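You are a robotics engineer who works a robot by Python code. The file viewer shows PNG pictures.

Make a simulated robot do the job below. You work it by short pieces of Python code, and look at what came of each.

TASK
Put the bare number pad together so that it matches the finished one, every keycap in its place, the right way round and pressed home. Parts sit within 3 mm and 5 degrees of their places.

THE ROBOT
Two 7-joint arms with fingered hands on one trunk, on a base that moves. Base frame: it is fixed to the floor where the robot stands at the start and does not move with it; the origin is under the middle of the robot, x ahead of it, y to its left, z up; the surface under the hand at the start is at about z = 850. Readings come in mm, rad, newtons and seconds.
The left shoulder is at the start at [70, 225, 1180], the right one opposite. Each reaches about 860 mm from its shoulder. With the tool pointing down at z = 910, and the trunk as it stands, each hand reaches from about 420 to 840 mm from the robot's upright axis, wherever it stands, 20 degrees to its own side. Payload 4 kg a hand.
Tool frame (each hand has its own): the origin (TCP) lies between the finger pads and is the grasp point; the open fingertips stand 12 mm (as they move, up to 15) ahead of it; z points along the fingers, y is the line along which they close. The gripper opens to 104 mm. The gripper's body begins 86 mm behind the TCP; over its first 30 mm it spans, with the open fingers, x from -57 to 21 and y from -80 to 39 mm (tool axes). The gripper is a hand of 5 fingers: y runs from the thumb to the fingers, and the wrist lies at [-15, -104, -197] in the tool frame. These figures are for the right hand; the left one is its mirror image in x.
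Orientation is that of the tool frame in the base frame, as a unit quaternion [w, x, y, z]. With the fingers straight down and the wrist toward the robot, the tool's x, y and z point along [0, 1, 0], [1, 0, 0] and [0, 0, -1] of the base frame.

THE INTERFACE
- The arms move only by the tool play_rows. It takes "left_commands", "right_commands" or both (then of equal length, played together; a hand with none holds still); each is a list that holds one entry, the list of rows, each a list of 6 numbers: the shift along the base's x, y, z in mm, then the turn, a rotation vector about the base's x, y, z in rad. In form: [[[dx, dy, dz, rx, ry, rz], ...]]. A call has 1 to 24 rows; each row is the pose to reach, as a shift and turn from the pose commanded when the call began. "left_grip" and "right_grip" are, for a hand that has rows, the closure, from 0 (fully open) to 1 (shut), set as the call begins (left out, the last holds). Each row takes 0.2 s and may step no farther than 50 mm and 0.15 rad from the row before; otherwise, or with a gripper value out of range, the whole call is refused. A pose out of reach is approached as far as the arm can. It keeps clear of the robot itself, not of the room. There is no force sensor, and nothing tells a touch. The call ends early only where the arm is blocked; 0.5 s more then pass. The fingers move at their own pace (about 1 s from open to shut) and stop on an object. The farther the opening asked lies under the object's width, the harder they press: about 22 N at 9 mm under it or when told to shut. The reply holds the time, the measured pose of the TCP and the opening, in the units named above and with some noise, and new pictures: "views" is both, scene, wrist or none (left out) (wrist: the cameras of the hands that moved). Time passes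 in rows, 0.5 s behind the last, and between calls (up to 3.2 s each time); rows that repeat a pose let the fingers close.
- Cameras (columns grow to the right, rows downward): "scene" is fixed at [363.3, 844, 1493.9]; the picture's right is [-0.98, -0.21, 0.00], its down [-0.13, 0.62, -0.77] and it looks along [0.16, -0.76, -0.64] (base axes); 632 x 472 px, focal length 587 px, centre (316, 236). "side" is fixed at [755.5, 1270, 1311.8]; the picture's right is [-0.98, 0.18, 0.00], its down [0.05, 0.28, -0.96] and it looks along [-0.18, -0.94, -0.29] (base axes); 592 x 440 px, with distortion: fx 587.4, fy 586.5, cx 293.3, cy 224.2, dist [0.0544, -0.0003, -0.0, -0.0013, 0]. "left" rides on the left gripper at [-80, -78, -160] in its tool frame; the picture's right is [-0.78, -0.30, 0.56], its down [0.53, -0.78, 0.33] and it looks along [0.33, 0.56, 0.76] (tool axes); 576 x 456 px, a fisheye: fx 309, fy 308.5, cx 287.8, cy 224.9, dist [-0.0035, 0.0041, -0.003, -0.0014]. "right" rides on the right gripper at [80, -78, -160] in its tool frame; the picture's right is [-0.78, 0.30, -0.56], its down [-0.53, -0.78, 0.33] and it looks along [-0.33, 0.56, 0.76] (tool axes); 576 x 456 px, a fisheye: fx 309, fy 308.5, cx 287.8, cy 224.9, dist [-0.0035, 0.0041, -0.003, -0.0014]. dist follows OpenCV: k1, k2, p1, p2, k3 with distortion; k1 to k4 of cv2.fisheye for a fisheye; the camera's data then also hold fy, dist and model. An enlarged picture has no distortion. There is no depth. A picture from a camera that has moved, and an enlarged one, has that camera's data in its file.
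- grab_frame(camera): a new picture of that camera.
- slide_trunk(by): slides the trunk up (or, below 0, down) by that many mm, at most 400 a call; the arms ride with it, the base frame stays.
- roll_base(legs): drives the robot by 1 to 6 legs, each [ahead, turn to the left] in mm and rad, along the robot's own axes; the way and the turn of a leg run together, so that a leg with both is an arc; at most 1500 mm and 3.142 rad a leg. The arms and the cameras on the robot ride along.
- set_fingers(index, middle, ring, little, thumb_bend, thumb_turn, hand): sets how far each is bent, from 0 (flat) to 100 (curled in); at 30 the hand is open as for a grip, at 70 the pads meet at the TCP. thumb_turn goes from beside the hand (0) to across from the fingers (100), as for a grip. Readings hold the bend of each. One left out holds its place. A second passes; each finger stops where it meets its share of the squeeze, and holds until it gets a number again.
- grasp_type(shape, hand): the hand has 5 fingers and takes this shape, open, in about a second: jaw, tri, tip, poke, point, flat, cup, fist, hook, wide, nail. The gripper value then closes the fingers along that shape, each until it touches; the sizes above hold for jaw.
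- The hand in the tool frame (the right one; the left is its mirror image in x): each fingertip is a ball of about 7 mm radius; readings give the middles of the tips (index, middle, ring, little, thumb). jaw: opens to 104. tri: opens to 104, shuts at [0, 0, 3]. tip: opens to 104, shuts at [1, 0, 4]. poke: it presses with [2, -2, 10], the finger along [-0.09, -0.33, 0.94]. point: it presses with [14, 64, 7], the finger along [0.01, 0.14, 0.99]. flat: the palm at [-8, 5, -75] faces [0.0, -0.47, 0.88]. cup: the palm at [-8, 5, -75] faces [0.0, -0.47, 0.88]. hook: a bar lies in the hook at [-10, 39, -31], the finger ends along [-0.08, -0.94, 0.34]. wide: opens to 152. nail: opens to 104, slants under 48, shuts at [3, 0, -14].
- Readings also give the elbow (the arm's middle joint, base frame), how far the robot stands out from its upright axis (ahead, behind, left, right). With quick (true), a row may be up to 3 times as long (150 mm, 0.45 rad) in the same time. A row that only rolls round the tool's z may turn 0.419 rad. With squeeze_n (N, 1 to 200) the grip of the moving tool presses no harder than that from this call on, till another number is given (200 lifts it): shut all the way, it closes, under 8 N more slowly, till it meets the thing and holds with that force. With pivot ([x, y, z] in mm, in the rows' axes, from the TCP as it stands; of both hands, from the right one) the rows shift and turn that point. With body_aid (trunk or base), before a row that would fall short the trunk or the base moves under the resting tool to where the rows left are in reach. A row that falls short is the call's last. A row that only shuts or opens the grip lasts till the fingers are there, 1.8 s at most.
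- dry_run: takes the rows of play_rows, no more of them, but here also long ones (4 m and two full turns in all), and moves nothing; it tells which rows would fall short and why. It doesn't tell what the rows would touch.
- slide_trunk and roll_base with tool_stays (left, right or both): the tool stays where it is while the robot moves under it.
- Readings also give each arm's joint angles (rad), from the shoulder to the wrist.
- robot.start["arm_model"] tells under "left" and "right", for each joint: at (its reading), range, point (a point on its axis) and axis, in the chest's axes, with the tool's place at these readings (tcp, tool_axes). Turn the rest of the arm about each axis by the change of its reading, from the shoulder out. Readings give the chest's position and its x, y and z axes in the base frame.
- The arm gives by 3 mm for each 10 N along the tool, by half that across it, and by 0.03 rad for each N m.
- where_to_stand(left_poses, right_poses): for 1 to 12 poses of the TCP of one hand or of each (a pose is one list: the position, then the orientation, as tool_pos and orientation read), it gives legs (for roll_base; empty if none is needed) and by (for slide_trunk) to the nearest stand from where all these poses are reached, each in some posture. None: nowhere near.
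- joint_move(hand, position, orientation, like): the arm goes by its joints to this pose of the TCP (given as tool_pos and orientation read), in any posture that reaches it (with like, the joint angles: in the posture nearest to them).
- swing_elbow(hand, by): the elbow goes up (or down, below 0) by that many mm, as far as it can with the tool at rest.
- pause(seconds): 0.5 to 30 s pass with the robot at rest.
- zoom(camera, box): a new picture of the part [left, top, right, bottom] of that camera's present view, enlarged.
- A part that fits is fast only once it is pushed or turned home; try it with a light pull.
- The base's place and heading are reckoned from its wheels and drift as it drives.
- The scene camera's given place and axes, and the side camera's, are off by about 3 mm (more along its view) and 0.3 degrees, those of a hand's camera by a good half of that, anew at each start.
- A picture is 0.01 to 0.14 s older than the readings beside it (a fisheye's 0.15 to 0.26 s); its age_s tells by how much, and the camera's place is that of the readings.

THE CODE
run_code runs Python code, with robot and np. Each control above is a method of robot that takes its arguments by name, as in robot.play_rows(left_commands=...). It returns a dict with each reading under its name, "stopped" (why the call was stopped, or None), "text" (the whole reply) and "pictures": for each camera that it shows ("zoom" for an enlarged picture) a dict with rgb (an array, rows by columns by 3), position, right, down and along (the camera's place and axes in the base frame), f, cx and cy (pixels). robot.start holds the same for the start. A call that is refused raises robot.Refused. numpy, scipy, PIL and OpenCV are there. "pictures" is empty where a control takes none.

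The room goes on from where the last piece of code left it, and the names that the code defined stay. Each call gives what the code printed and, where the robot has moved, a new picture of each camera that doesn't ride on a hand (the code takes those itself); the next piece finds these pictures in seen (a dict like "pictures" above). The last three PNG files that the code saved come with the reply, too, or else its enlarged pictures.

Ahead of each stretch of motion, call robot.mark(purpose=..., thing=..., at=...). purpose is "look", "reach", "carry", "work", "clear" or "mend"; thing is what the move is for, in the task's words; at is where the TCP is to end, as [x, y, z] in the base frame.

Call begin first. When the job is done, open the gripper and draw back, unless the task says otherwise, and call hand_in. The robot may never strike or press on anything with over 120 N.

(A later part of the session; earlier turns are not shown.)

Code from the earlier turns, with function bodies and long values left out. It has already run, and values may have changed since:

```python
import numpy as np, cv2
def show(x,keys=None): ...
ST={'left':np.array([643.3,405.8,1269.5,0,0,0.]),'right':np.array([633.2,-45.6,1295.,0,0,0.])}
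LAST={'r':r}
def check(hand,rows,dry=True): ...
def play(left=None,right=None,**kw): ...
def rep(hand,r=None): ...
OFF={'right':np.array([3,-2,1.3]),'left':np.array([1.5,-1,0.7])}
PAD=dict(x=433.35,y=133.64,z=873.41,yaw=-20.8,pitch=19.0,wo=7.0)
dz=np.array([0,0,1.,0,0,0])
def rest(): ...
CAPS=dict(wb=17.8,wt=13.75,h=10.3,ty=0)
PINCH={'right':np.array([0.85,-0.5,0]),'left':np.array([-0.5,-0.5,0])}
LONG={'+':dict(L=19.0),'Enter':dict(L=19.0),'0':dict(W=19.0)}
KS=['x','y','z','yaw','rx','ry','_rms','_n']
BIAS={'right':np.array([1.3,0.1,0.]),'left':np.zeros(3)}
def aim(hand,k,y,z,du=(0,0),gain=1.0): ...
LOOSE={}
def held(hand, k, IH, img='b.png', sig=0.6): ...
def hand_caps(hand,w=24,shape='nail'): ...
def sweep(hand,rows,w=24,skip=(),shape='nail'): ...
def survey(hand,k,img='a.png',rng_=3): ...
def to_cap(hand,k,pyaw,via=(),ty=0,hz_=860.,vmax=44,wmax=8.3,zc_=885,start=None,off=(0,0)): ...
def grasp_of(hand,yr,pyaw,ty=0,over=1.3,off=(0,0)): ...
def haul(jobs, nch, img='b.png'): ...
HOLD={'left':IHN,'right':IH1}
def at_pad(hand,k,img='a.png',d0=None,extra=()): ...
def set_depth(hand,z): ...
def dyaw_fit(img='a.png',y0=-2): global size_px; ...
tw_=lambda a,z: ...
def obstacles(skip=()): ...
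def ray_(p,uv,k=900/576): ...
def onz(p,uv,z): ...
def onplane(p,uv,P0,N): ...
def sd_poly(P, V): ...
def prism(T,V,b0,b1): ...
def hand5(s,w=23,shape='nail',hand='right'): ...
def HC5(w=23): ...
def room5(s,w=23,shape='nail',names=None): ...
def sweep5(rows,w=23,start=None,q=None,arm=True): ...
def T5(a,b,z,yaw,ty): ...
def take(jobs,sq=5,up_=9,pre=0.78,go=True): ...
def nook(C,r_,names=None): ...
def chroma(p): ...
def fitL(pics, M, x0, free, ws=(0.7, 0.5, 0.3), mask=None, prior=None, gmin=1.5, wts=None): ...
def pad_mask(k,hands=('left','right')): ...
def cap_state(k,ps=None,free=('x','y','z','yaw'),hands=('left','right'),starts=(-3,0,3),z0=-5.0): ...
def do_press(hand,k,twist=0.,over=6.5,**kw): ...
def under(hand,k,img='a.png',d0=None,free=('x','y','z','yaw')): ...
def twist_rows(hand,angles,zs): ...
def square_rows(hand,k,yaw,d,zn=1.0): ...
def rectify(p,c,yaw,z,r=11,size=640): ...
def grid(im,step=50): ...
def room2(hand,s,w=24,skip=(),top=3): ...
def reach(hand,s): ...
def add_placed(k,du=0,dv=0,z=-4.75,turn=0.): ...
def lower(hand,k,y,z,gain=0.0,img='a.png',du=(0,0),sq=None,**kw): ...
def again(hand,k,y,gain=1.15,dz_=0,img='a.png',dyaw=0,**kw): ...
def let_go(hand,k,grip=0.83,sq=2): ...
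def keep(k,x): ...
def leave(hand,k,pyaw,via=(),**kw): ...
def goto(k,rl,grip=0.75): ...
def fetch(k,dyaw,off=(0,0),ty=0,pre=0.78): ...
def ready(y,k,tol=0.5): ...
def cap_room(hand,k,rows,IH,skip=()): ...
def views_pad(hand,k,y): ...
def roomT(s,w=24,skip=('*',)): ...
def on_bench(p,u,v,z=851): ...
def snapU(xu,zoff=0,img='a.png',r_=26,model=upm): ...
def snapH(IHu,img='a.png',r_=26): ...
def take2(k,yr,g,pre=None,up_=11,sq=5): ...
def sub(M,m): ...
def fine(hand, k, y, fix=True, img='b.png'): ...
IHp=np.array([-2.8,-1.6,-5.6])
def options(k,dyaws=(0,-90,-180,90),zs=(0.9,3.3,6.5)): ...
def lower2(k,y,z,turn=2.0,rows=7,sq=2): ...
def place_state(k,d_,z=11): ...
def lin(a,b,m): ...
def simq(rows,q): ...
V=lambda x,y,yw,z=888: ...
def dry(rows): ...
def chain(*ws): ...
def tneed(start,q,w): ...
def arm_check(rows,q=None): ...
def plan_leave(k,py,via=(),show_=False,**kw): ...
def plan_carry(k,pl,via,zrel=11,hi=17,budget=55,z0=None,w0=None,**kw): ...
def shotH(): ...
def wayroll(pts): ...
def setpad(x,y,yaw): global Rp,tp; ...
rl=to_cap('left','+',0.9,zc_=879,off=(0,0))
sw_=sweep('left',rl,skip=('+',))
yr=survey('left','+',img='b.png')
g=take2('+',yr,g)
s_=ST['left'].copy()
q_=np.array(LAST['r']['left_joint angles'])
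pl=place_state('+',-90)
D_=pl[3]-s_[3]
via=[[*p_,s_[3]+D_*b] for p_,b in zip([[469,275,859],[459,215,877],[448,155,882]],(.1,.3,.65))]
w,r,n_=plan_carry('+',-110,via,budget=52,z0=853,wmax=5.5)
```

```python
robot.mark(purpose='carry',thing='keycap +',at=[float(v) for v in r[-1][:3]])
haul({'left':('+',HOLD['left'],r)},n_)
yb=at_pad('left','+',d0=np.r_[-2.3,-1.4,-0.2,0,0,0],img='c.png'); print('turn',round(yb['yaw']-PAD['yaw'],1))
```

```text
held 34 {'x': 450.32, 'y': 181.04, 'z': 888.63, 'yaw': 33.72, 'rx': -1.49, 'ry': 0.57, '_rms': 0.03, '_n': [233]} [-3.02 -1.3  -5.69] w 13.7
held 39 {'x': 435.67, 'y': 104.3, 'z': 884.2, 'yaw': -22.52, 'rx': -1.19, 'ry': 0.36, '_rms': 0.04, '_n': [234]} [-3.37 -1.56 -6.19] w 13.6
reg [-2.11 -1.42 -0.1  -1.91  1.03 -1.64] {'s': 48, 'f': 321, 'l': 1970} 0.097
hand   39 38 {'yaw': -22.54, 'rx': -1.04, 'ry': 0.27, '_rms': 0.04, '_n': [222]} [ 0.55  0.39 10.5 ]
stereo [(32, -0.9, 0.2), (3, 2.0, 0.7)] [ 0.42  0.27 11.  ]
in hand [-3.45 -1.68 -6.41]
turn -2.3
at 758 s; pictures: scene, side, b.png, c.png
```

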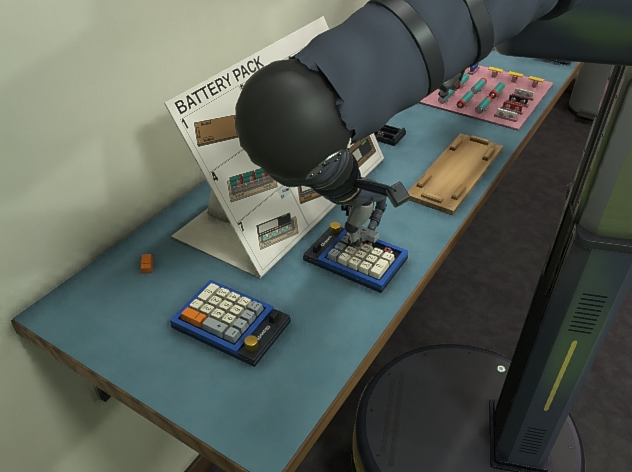

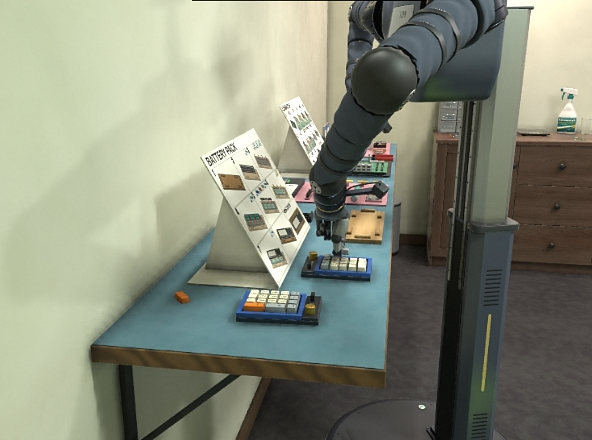

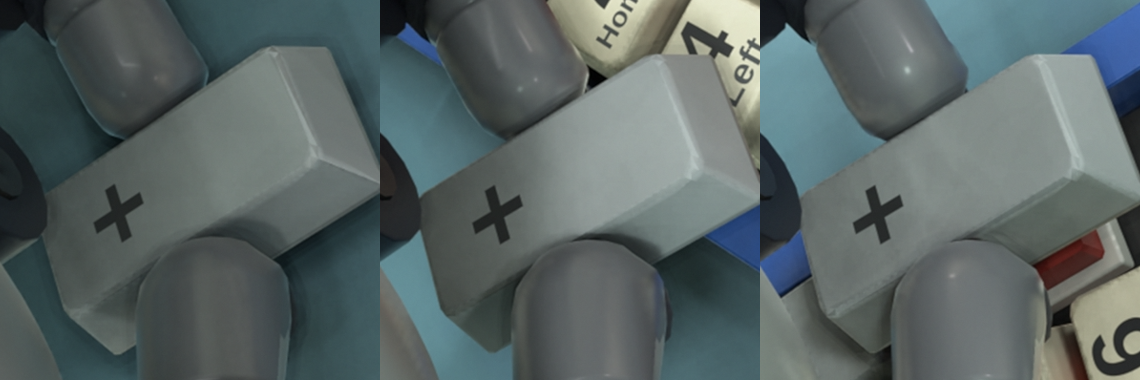

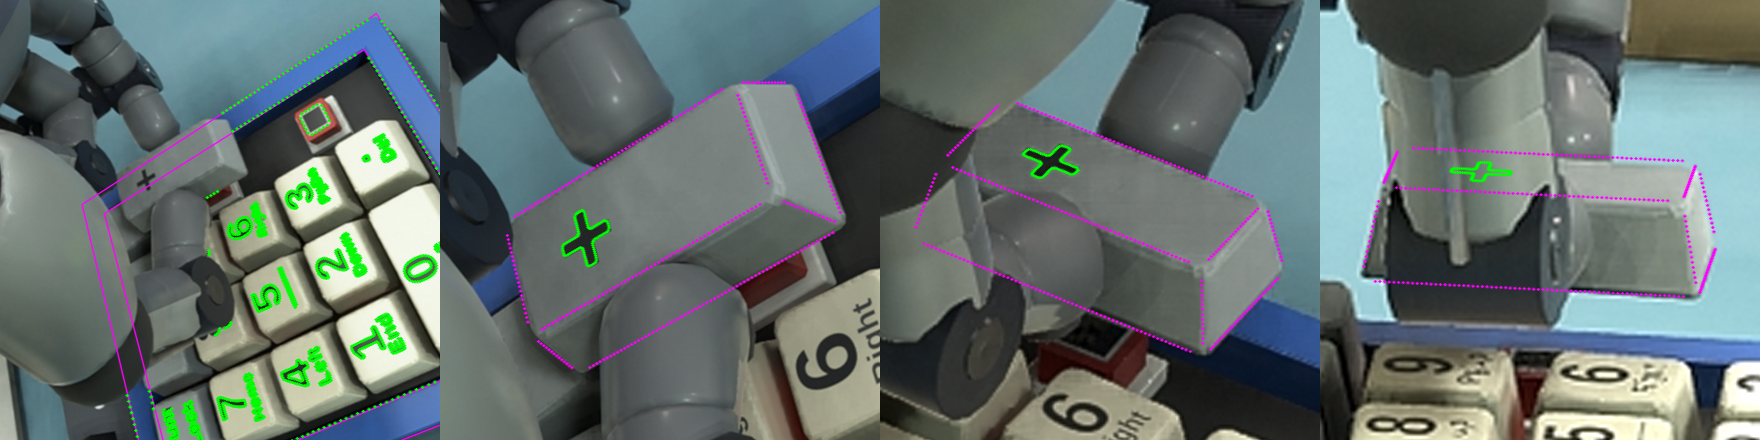

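```python
yf=fine('left','+',yb,fix=False)
print(LONG)
g,J=aim('left','+',dict(yf,yaw=yf['yaw']-0.7),6.4,gain=0); print(g, g-ST['left'])
print(sweep('left',np.array([g]),w=14,skip=('+',)), sweep('left',np.array([g]),w=18,skip=('+',)))
g,J=aim('left','+',dict(yf,yaw=yf['yaw']-0.7),4.5,gain=0); print(sweep('left',np.array([g]),w=14,skip=('+',)), sweep('left',np.array([g]),w=18,skip=('+',)))
```

```text
outline level [ 0.35  0.15 11.  ] -1.6 0.036 | free [ 0.47  0.06 11.  ] -2.0 -0.7 -1.2 0.028
{'+': {'L': 19.0}, 'Enter': {'L': 19.0}, '0': {'W': 19.0}}
[ 437.41384485   99.67502632  871.42072576 -107.76591359   -0.           -0.        ] [ 0.16392072  0.69533788 -4.59895695  2.7454824   0.         -0.        ]
[(0.0, 'seated 9', 0), (1.9, 'seated 6', 0), (3.3, 'seated 8', 0), (5.5, 'pad keys', 0)] [(0.0, 'seated 9', 0), (1.8, 'seated 6', 0), (3.0, 'seated 8', 0), (5.5, 'pad keys', 0)]
[(-1.9, 'seated 9', 0), (0.6, 'seated 6', 0), (1.5, 'seated 8', 0), (3.6, 'pad keys', 0)] [(-1.9, 'seated 9', 0), (0.6, 'seated 6', 0), (1.1, 'seated 8', 0), (3.6, 'pad keys', 0)]
at 758 s; pictures: b.png
```

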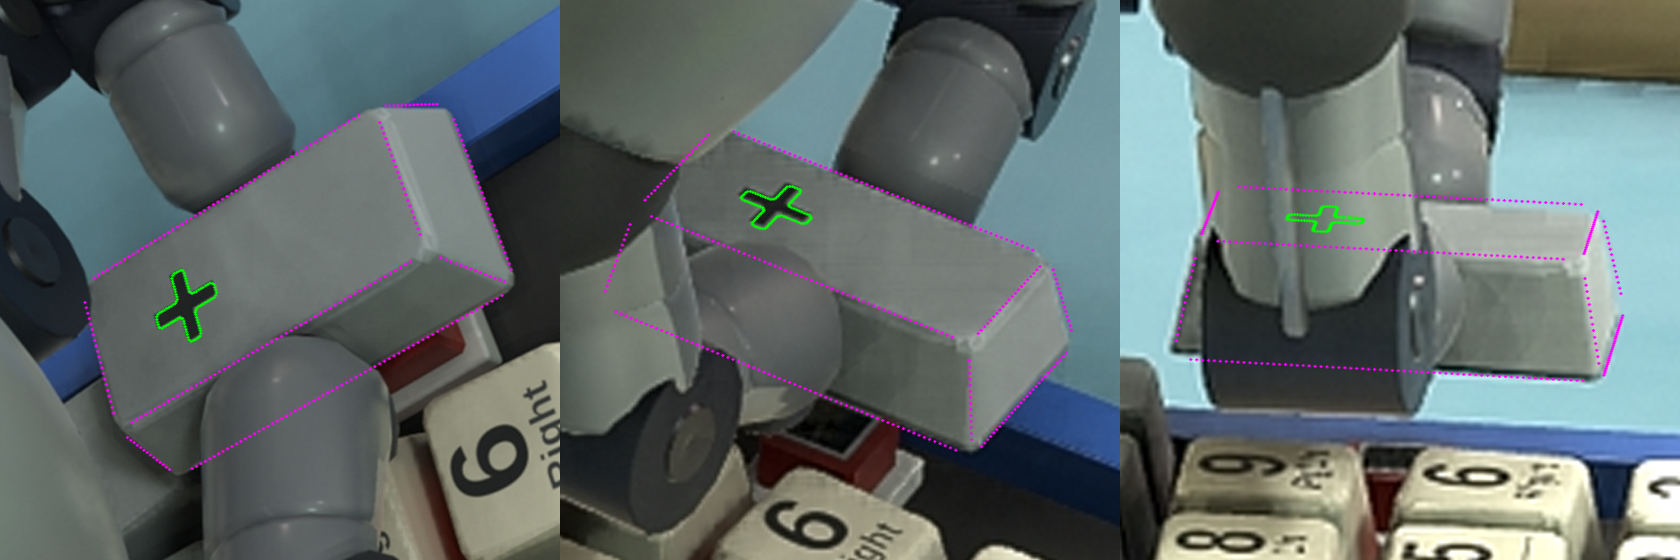

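```python
yb=lower2('+',yf,6.4,turn=0.7); yf=fine('left','+',yb,fix=False)
```

```text
move [ 0.16  0.7  -4.6   2.75  0.   -0.  ]
t 760.2 left cmd [ 437.4   99.7  871.4 -107.8   -0.    -0. ] err [-0.7 -0.8  0.9] rot [ 0.11 -0.02  0.05] w 14.0 tips [-3.3, 12.5, -13.8] [-1.9, -15.7, -14.4] chest z 1383.8 q [1.117, 0.747, -2.155, 1.93, 1.351, -0.384, -0.782]
reg [-3.17 -1.04  0.08  1.03 -3.56 -7.61] {'s': 40, 'f': 341, 'l': 1972} 0.096
hand   38 38 {'yaw': -20.6, 'rx': -0.88, 'ry': 1.44, '_rms': 0.04, '_n': [221]} [-0.52 -0.94  6.5 ]
stereo [(31, -0.5, 0.2), (3, -2.4, 0.9)] [-0.59 -0.97  6.82]
in hand [-3.42 -2.1  -6.66]
turn -0.4
outline level [-0.49 -1.08  6.82] 0.1 0.029 | free [-0.5  -1.13  6.82] -0.0 -0.4 0.1 0.021
at 760 s; pictures: scene, side, a.png, b.png
```

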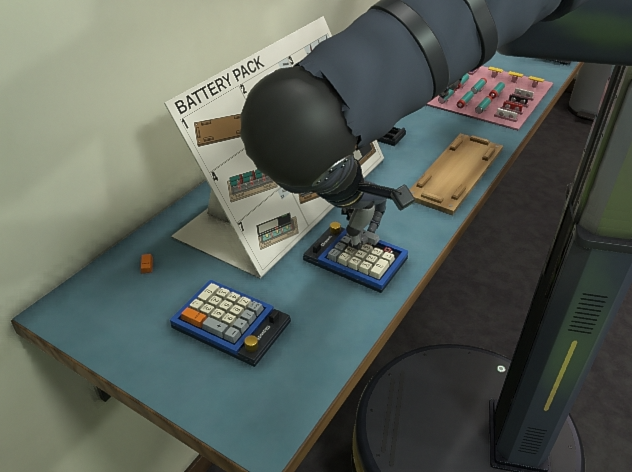

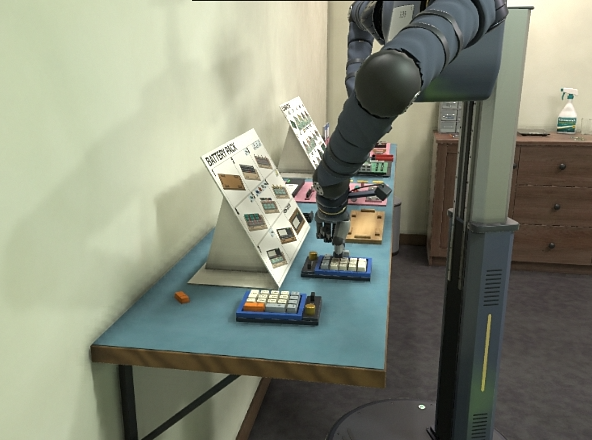

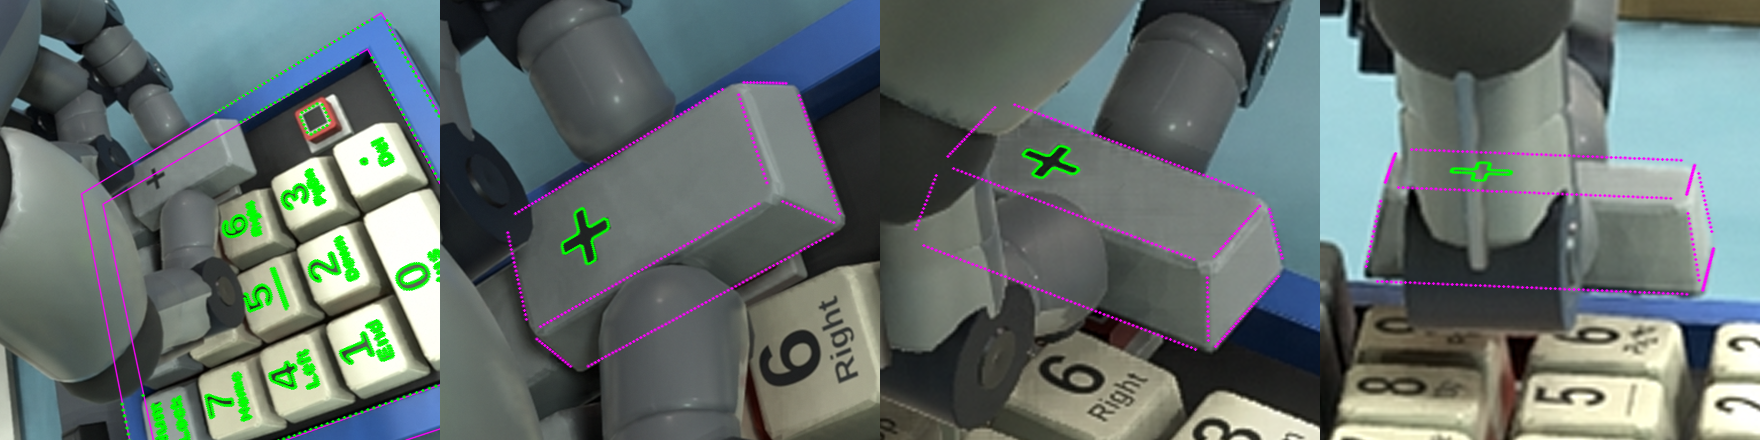

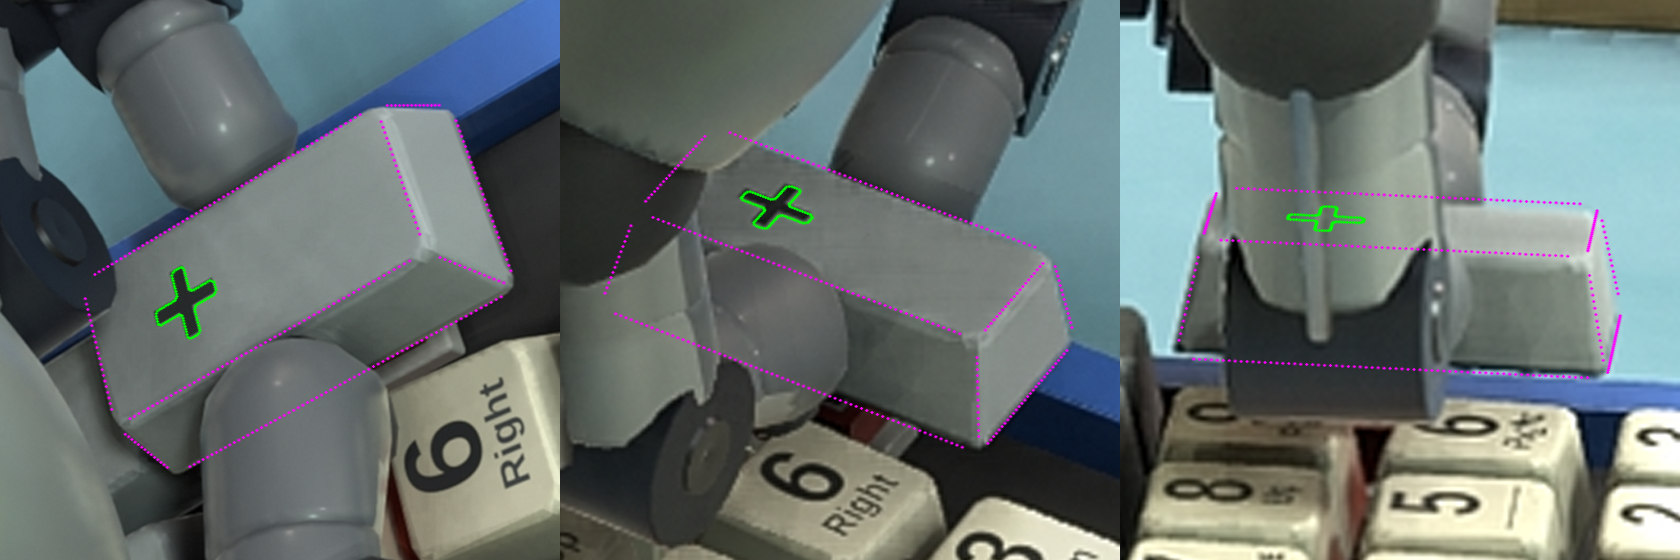

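```python
yb=again('left','+',yf,gain=0.85,dz_=-0.5,dyaw=0.6); yf=fine('left','+',yb,fix=False)
```

```text
t 761.3 left cmd [ 438.2   99.   870.9 -107.2   -0.    -0. ] err [-0.6 -0.9  1.3] rot [ 0.23 -0.03  0.03] w 14.0 tips [-3.3, 12.5, -13.8] [-1.9, -15.7, -14.4] chest z 1383.8 q [1.114, 0.749, -2.152, 1.929, 1.347, -0.382, -0.775]
reg [-2.56 -0.28  0.39  1.62 -3.06 -8.81] {'s': 40, 'f': 351, 'l': 1985} 0.098
hand   39 39 {'yaw': -20.02, 'rx': -0.99, 'ry': 1.68, '_rms': 0.03, '_n': [233]} [-1.18  0.15  6.55]
stereo [(31, 0.0, 0.2), (3, -2.5, 0.9)] [-1.17  0.27  6.62]
in hand [-3.46 -2.15 -6.66]
turn 0.2
outline level [-0.96  0.21  6.61] 0.7 0.034 | free [-0.97  0.16  6.61] 0.5 -0.5 0.1 0.024
at 761 s; pictures: scene, side, a.png, b.png
```

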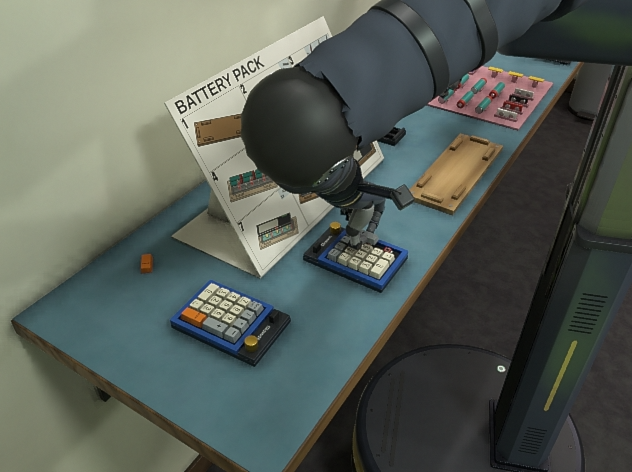

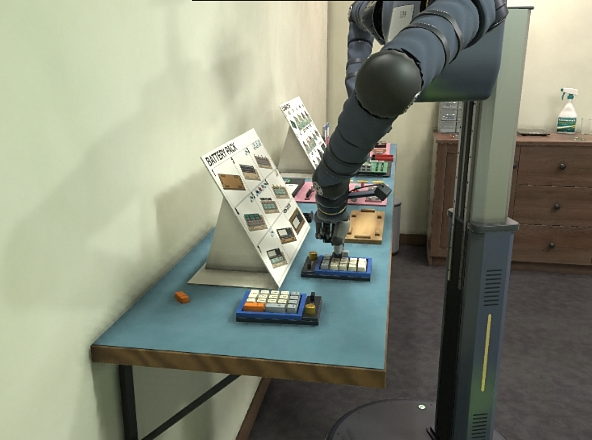

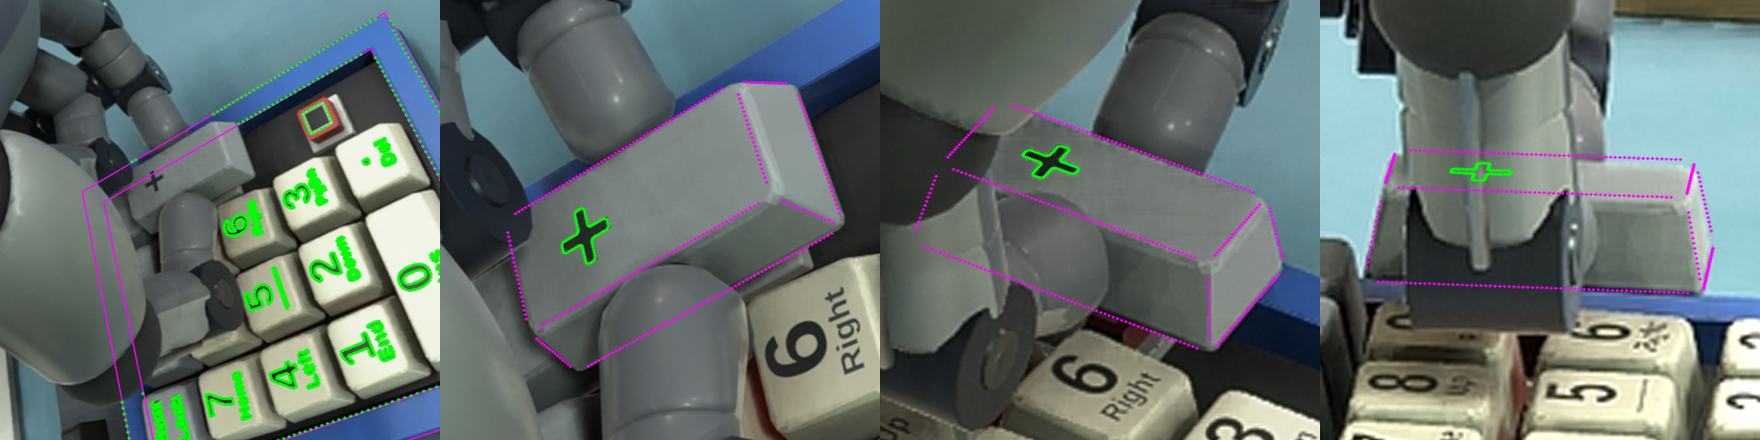

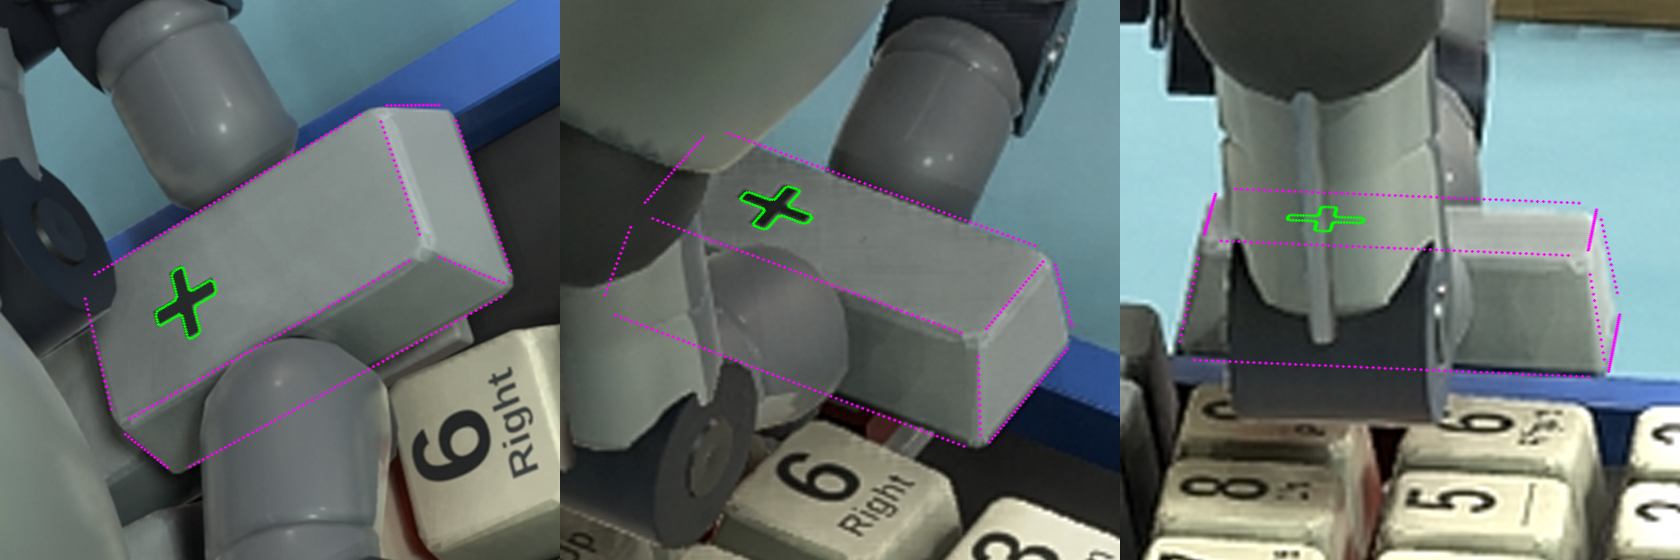

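```python
yb=again('left','+',yf,gain=0.9,dz_=0.3); yf=fine('left','+',yb,fix=False)
```

```text
t 762.2 left cmd [ 437.8   98.2  871.2 -107.2   -0.    -0. ] err [-0.8 -0.6  0.2] rot [ 0.23 -0.03  0.03] w 14.0 tips [-3.3, 12.5, -13.8] [-1.9, -15.7, -14.4] chest z 1383.8 q [1.112, 0.745, -2.15, 1.93, 1.337, -0.382, -0.764]
reg [-2.93 -0.88  0.09  2.41 -2.82 -9.56] {'s': 40, 'f': 361, 'l': 1950} 0.099
hand   39 38 {'yaw': -20.09, 'rx': -1.03, 'ry': 1.69, '_rms': 0.04, '_n': [223]} [ 0.39 -0.14  6.55]
stereo [(29, 0.1, 0.2), (3, -1.4, -0.0)] [0.41 0.01 6.57]
in hand [-3.44 -2.12 -6.62]
turn 0.1
outline level [ 0.62 -0.09  6.57] 0.6 0.031 | free [ 0.61 -0.13  6.57] 0.4 -0.4 0.1 0.022
at 762 s; pictures: scene, side, a.png, b.png
```

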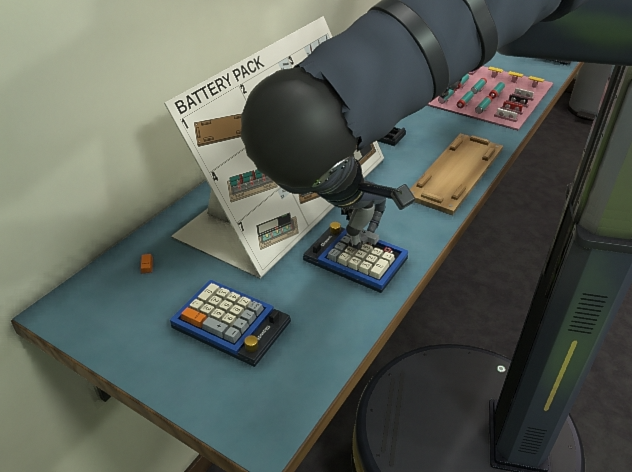

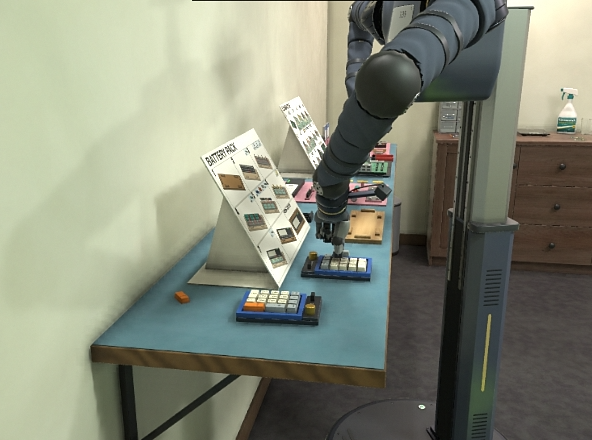

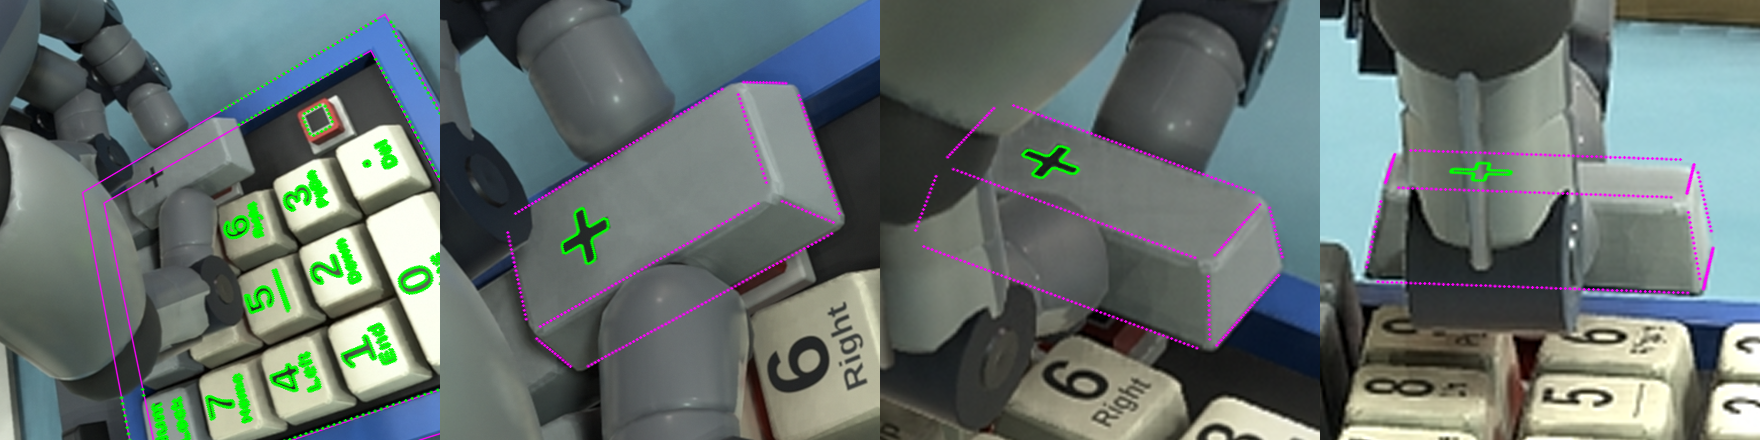

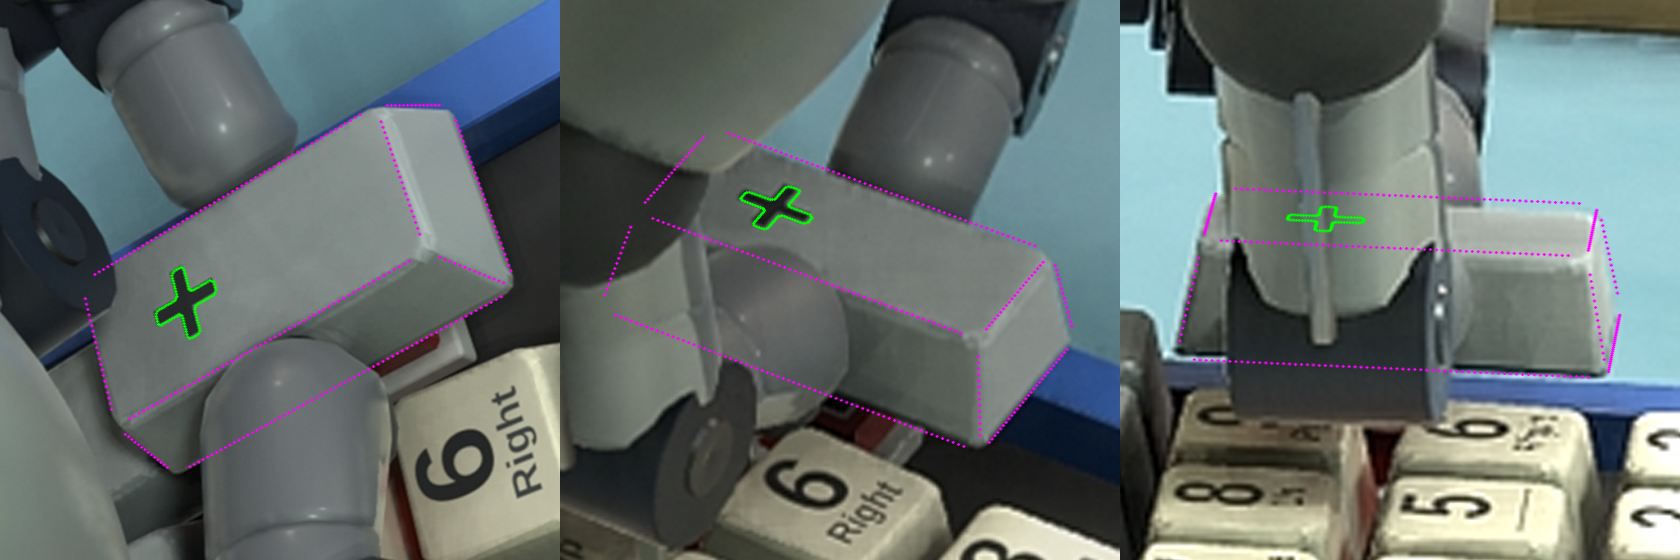

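```python
b_=let_go('left','+')
```

```text
t 763.4 left cmd [ 437.8   98.2  871.2 -107.2   -0.    -0. ] err [-0.7 -0.5  0.2] rot [ 0.23 -0.03  0.03] w 17.8 tips [-3.0, 16.3, -13.5] [-2.2, -16.8, -15.1] chest z 1383.8 q [1.112, 0.745, -2.15, 1.93, 1.337, -0.382, -0.764]
reg [-2.89 -0.63  0.07  2.79 -2.89 -8.9 ] {'s': 40, 'f': 447, 'l': 2055} 0.108
legend [36. -1. -5.] [ 0.25 -0.25 -5.1 ]
+ turn 0.4 [np.float64(0.4), np.float64(0.4), np.float64(0.4), np.float64(0.4), np.float64(0.4)] uvz [ 0.21 -0.14 -5.19] tilt 0.0 0.5 [201, 62, 58] 0.055
at 763 s; pictures: scene, side, a.png
```

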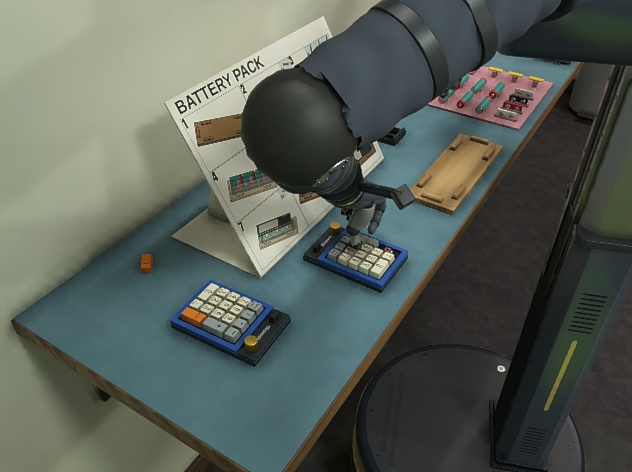

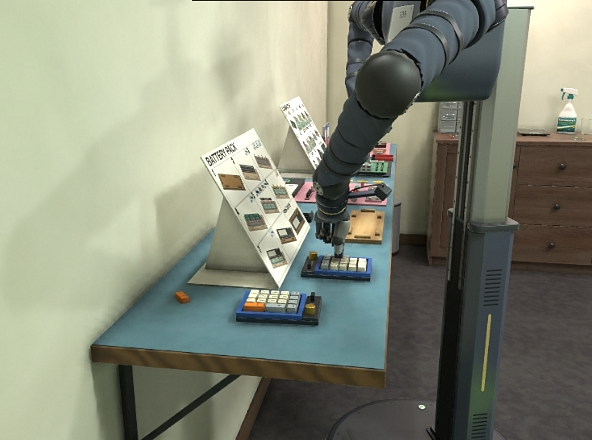

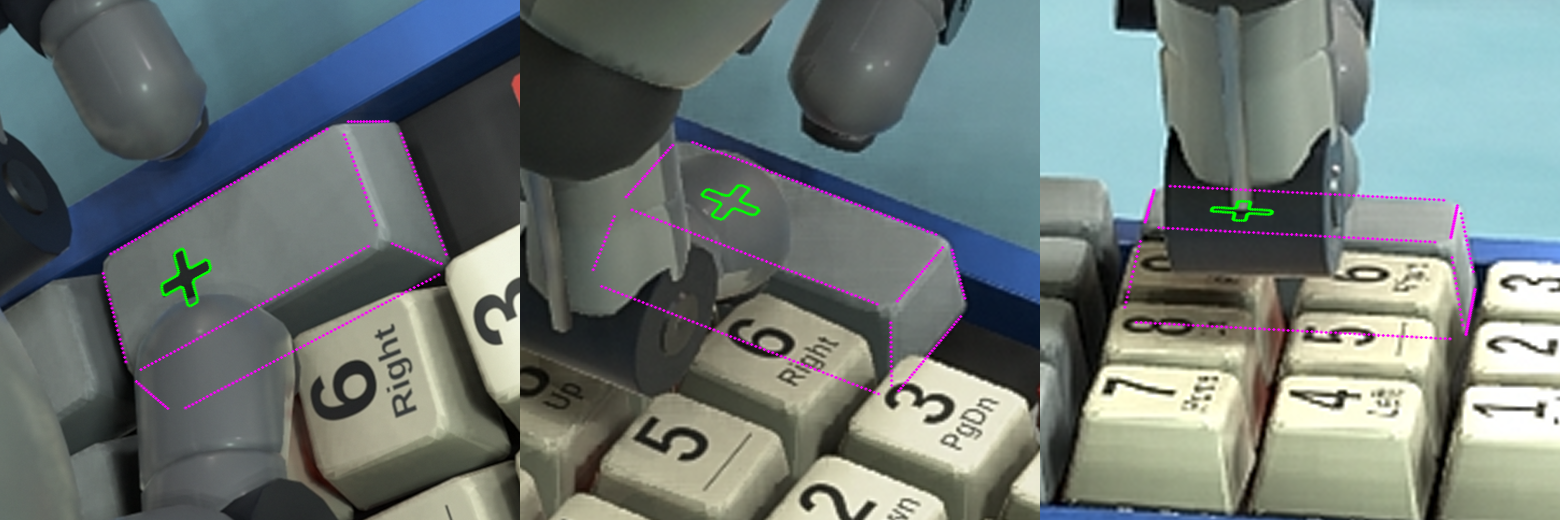

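```python
do_press('left','+'); keep('+',b_)
```

```text
t 766.5 left cmd [ 438.    99.8  864.7 -107.2   -0.    -0. ] err [ 0.3 -2.4  5.3] rot [-0.02 -0.11  0.03] w 4.5 tips [-3.1, 7.4, -14.7] [-3.0, -9.0, -15.8] chest z 1382.5 q [1.107, 0.742, -2.15, 1.918, 1.356, -0.375, -0.787]
at 767 s; pictures: scene, side
```

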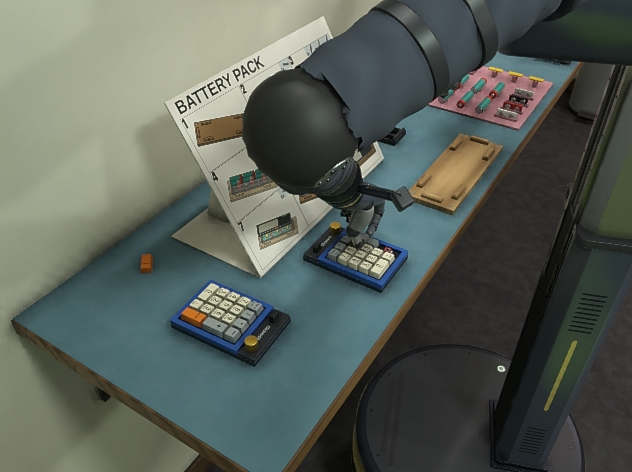

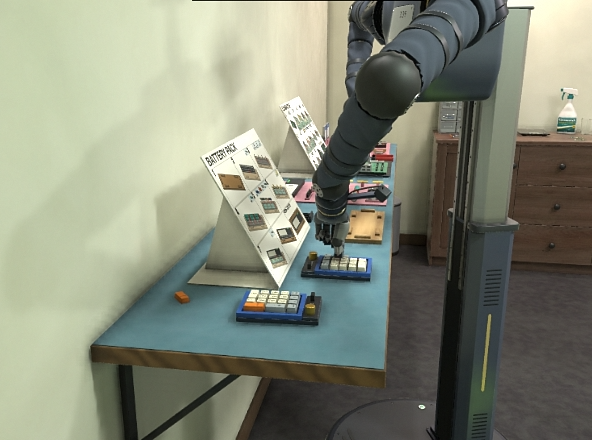

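```python
print(show(LOOSE['Enter'],KS)); options('Enter'); print(list(LOOSE), PINCH, IHp, BIAS, OFF)
```

```text
{'x': 776.61, 'y': 211.55, 'z': 850.71, 'yaw': 111.99, 'rx': 0.0, 'ry': 0.0}
Enter pick 112 [(-47.3, 'wall'), (30.7, 'plate'), (59.9, 'sign')] wrist 665 | place -20 [(-2.2, 'seated +'), (0.8, 'pad keys')] [-1.1, 1.5]
Enter pick 22 [(-25.8, 'sign'), (39.6, 'wall'), (44.9, 'plate')] wrist 553 | place -110 [(-3.5, 'seated 3'), (-1.9, 'seated .')] [-1.9, 1.1]
Enter pick -68 [(25.3, 'wall'), (41.7, 'plate'), (52.2, 'sign')] wrist 623 | place -200 [(-2.3, 'seated +'), (0.8, 'pad keys')] [0.1, 3.3]
Enter pick -158 [(-49.6, 'wall'), (34.1, 'plate'), (79.8, 'fin frame')] wrist 724 | place 70 [(-3.0, 'seated .'), (-2.4, 'seated 3')] [-1.6, 1.2]
['0', '*', '-', 'Num', '/', '+', '6', '8', '2', '3', '7', '9', 'Enter', '1', '5'] {'right': array([ 2.8, -0.8,  0. ]), 'left': array([-2.9, -0.8,  0. ])} [-2.8 -1.6 -5.6] {'right': array([ 1.2,  0. , -0.5]), 'left': array([-2. , -0.5,  0.4])} {'right': array([ 2.1, -3.6, -1.9]), 'left': array([-1.02340323, -2.6724541 , -1.99031729])}
at 767 s; pictures: none, as the robot has not moved
```

```python
for w_ in (14,18,24,32,36,44): 
    H=hand_caps('left',w_); i=np.argsort(-(H[:,2]+H[:,3]))[:3]; print(w_,H[i].round(1).tolist())
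x=LOOSE['Enter']; g=grasp_of('left',x,x['yaw']-180,over=2.5); print(g, room2('left',g,w=45,skip=('Enter',)))
print(CAPS)
```

```text
14 [[-2.5, 14.4, -10.5, 5.0], [-2.0, -14.4, -10.5, 5.0], [-2.5, 14.4, -14.3, 7.0]]
18 [[-2.5, 16.4, -10.5, 5.0], [-2.0, -16.4, -10.5, 5.0], [-2.5, 16.4, -14.3, 7.0]]
24 [[-2.5, 19.4, -10.5, 5.0], [-2.0, -19.4, -10.5, 5.0], [-2.5, 19.4, -14.3, 7.0]]
32 [[-2.5, 23.4, -10.5, 5.0], [-2.0, -23.4, -10.5, 5.0], [-2.5, 23.4, -14.3, 7.0]]
36 [[-2.5, 25.4, -10.5, 5.0], [-2.0, -25.4, -10.5, 5.0], [-2.5, 25.4, -14.3, 7.0]]
44 [[-2.5, 29.4, -10.5, 5.0], [-2.0, -29.4, -10.5, 5.0], [-2.5, 29.4, -14.3, 7.0]]
[778.57630178 209.21932743 840.71813257 -68.0071231    0.           0.        ] [(25.3, 'wall'), (35.2, 'plate'), (52.0, 'sign')]
{'wb': 17.8, 'wt': 13.75, 'h': 10.3, 'ty': 0}
at 767 s; pictures: none, as the robot has not moved
```

```python
k='Enter'; py=x['yaw']-180
via=[[470,165,890,-100],[515,222,892,-88],[572,262,891,-78],[650,262,889,-72]]
rl,m_=plan_leave(k,py,via=via,zc_=889,show_=True)
s0=ST['left'].copy(); ST['left']=rl[0]; print(sweep('left',rl[1:],w=46,skip=(k,))); ST['left']=s0
Q_=simq(rl,np.array(LAST['r']['left_joint angles'])); print(Q_[::3].round(2)); print(np.array(robot.start['arm_model']['left']['range']).round(2))
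pl=place_state(k,-180); print(pl)
```

```text
[[ 438.    99.8  875.7 -107.2   -0.    -0. ]
 [ 445.5  115.1  884.7 -105.5   -0.    -0. ]
 [ 460.9  148.3  888.9 -102.1   -0.    -0. ]
 [ 483.5  185.4  891.   -96.4    0.     0. ]
 [ 511.4  218.5  892.   -88.8    0.     0. ]
 [ 542.7  248.6  891.6  -82.4    0.     0. ]
 [ 582.6  262.   890.8  -76.9    0.     0. ]
 [ 626.1  262.   889.8  -73.3    0.     0. ]
 [ 669.3  259.3  888.4  -71.2    0.     0. ]
 [ 709.7  243.7  886.8  -69.9    0.     0. ]
 [ 748.   223.4  884.   -68.9    0.     0. ]
 [ 772.9  211.5  874.5  -68.2    0.     0. ]
 [ 778.6  209.2  863.   -68.     0.     0. ]
 [ 778.6  209.2  860.   -68.     0.     0. ]]
rows 14 sign 18 wall 14 wrist 389..613 every row is in reach [(7.3, 'seated 9', 0), (8.2, 'seated 8', 0), (8.4, 'seated 6', 0), (8.5, 'seated +', 0)] ('arm-sign', 109, 'min q6', np.float64(0.39), 'end', array([ 1.04,  0.49, -1.68,  0.72,  2.31, -0.73, -1.46]))
[(np.float64(3.3), 'sign', 6), (7.3, 'seated 8', 0), (8.1, 'seated 5', 0), (10.2, 'seated 7', 0)]
[[ 1.12  0.76 -2.15  1.94  1.35 -0.39 -0.78]
 [ 1.14  1.02 -2.07  1.91  1.74 -0.41 -1.16]
 [ 1.08  1.08 -1.88  1.64  2.09 -0.47 -1.33]
 [ 1.1   0.79 -1.77  1.2   2.23 -0.6  -1.33]
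 [ 1.05  0.5  -1.68  0.73  2.31 -0.73 -1.44]]
[[-1.15  2.97]
 [-0.4   2.57]
 [-2.57  2.57]
 [ 0.03  2.51]
 [-2.86  2.86]
 [-2.01  2.01]
 [-3.    3.  ]]
[ 394.30976503  111.74943903  876.81968271 -200.18926135    0.            0.        ]
at 767 s; pictures: scene, side
```

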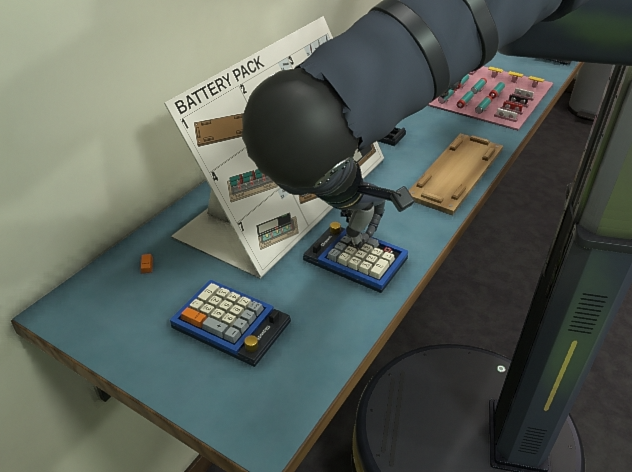

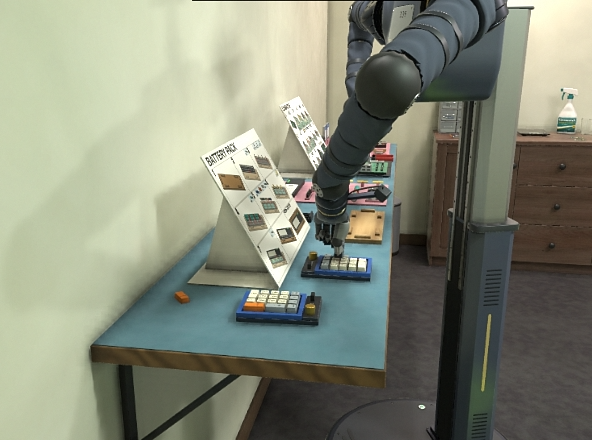

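```python
O=obstacles(); print({k_:(v[0][:2].round(0).tolist(),round(v[2]),round(v[3]),round(v[4],1)) for k_,v in O.items() if not k_.startswith('seated')})
via=[[466,168,890,-100],[508,236,893,-88],[570,281,893,-78],[652,276,890,-72]]
rl,m_=plan_leave(k,py,via=via,zc_=889)
s0=ST['left'].copy(); ST['left']=rl[0]; o_=[room2('left',s,w=46,skip=(k,)) for s in rl]; ST['left']=s0
for s,o in zip(rl,o_): print(s[:4].round(0),o)
q1=simq(np.vstack([rl,[g]]),np.array(LAST['r']['left_joint angles']))[-1]
st=g+11*dz
for ys in ((-72,-80,-100,-150),(-72,-85,-120,-165),(-70,-76,-90,-125)):
    wv=[[760,218,858,-68.5],[660,272,878,ys[0]],[565,278,882,ys[1]],[490,220,882,ys[2]],[430,152,882,ys[3]],[397,115,881,-196],pl]
    print(ys,tneed(st,q1,wv))
```

```text
{'fin frame': ([615.0, 302.0], 48, 58, 869.8), 'fin deck': ([547.0, 324.0], 46, 14, 866.6), 'fin knob': ([555.0, 349.0], 8, 8, 881), 'fin keys': ([615.0, 302.0], 36, 46, 879.0), 'fin dongle': ([539.0, 298.0], 8, 4, 879), 'pad frame': ([435.0, 133.0], 48, 58, 869.8), 'pad deck': ([502.0, 108.0], 46, 14, 866.6), 'pad knob': ([492.0, 83.0], 8, 8, 881), 'pad keys': ([435.0, 133.0], 36, 46, 873.4), 'Enter': ([777.0, 212.0], 9, 18, 861.2), 'plate': ([607.0, -28.0], 101, 208, 854.5), 'tray': ([524.0, -316.0], 118, 34, 873), 'wood': ([291.0, -174.0], 50, 139, 868), 'pad dongle': ([510.0, 134.0], 8, 4, 879.5)}
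rows 15 sign 36 wall 14 wrist 388..613 every row is in reach [(7.3, 'seated 9', 0), (8.2, 'seated 6', 0), (8.2, 'seated 8', 0), (8.5, 'seated +', 0)] ('arm-sign', 109, 'min q6', np.float64(0.39), 'end', array([ 1.05,  0.49, -1.7 ,  0.72,  2.34, -0.73, -1.46]))
[ 438.  100.  876. -107.] [(4.3, 'seated 8'), (5.2, 'seated 5'), (5.6, 'seated 9')]
[ 444.  115.  884. -106.] [(13.2, 'seated 8'), (13.3, 'seated 7'), (13.7, 'seated 4')]
[ 457.  148.  889. -102.] [(17.2, 'seated 9'), (18.9, 'seated 8'), (19.7, 'seated 6')]
[475. 185. 891. -97.] [(19.7, 'seated 7'), (20.5, 'seated Num'), (25.0, 'seated 4')]
[496. 221. 893. -91.] [(35.7, 'seated Num'), (37.7, 'fin dongle'), (38.2, 'pad frame')]
[523. 253. 893. -85.] [(25.5, 'fin dongle'), (33.9, 'fin deck'), (40.5, 'fin frame')]
[556. 278. 893. -80.] [(22.7, 'fin dongle'), (23.8, 'fin knob'), (27.5, 'fin keys')]
[598. 280. 892. -75.] [(21.0, 'fin keys'), (25.0, 'sign'), (30.2, 'fin frame')]
[639. 277. 891. -73.] [(19.1, 'fin keys'), (27.3, 'sign'), (28.3, 'fin frame')]
[679. 268. 889. -71.] [(18.1, 'fin keys'), (26.5, 'fin frame'), (46.9, 'sign')]
[716. 248. 887. -70.] [(36.6, 'fin frame'), (38.1, 'fin keys'), (56.9, 'sign')]
[751. 225. 884. -69.] [(56.7, 'wall'), (61.8, 'plate'), (64.3, 'fin frame')]
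[773. 212. 874. -68.] [(31.1, 'wall'), (51.9, 'plate'), (60.7, 'sign')]
[779. 209. 863. -68.] [(25.3, 'wall'), (44.7, 'plate'), (55.4, 'sign')]
[779. 209. 860. -68.] [(25.3, 'wall'), (43.0, 'plate'), (54.9, 'sign')]
(-72, -80, -100, -150) (np.float64(8.4), array([674., 614., 505.]), np.float64(0.5), np.float64(0.38), array([ 1.17,  0.33, -2.18,  1.81,  1.62, -1.21, -2.02]))
(-72, -85, -120, -165) (np.float64(6.9), array([709., 593., 413.]), np.float64(0.54), np.float64(0.42), array([ 1.15,  0.35, -2.15,  1.81,  1.6 , -1.24, -2.02]))
(-70, -76, -90, -125) (np.float64(11.0), array([663., 499., 660.]), np.float64(0.38), np.float64(0.34), array([ 1.2 ,  0.31, -2.22,  1.81,  1.65, -1.17, -2.02]))
at 767 s; pictures: scene, side
```

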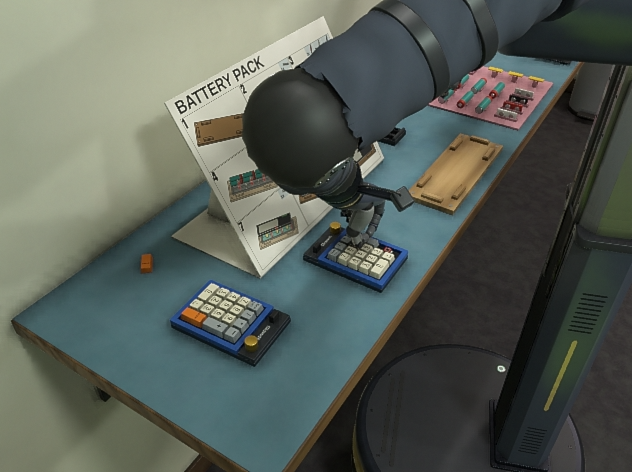

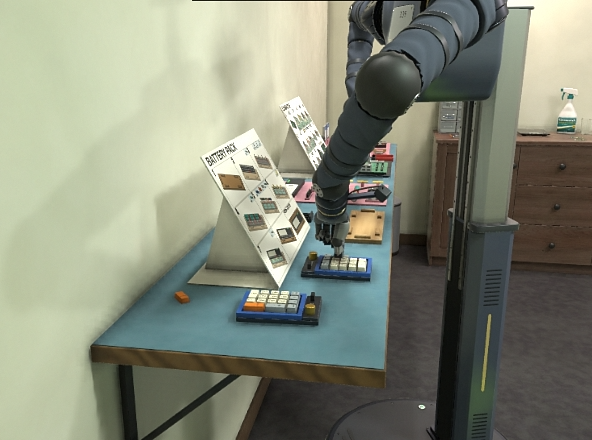

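```python
goto(k,rl,grip=0.57); print(np.round(LAST['r']['left_fingertips'],1).tolist())
yr=survey('left',k,img='b.png')
```

```text
t 770.6 left cmd [778.6 209.2 860.  -68.    0.    0. ] err [-0.3 -0.8  1.1] rot [-0.16  0.2  -0.09] w 45.2 tips [-1.8, 29.6, -14.0] [-1.2, -29.5, -14.7] chest z 1381.5 q [1.068, 0.485, -1.74, 0.719, 2.381, -0.719, -1.473]
[[-1.8, 29.6, -14.0], [9.0, -4.0, -47.0], [25.1, -6.7, -55.1], [36.1, -7.8, -61.8], [-1.2, -29.5, -14.7]]
Enter {'x': 778.01, 'y': 214.76, 'yaw': 112.39, '_rms': 0.09, '_n': [139]} free z 850.29 0.02
fixed cameras {'x': 776.61, 'y': 211.55, 'z': 850.71, 'yaw': 111.99} -> hand {'x': 778.14, 'y': 214.69, 'z': 851.19, 'yaw': 112.39} legend points 210
at 771 s; pictures: scene, side, b.png
```

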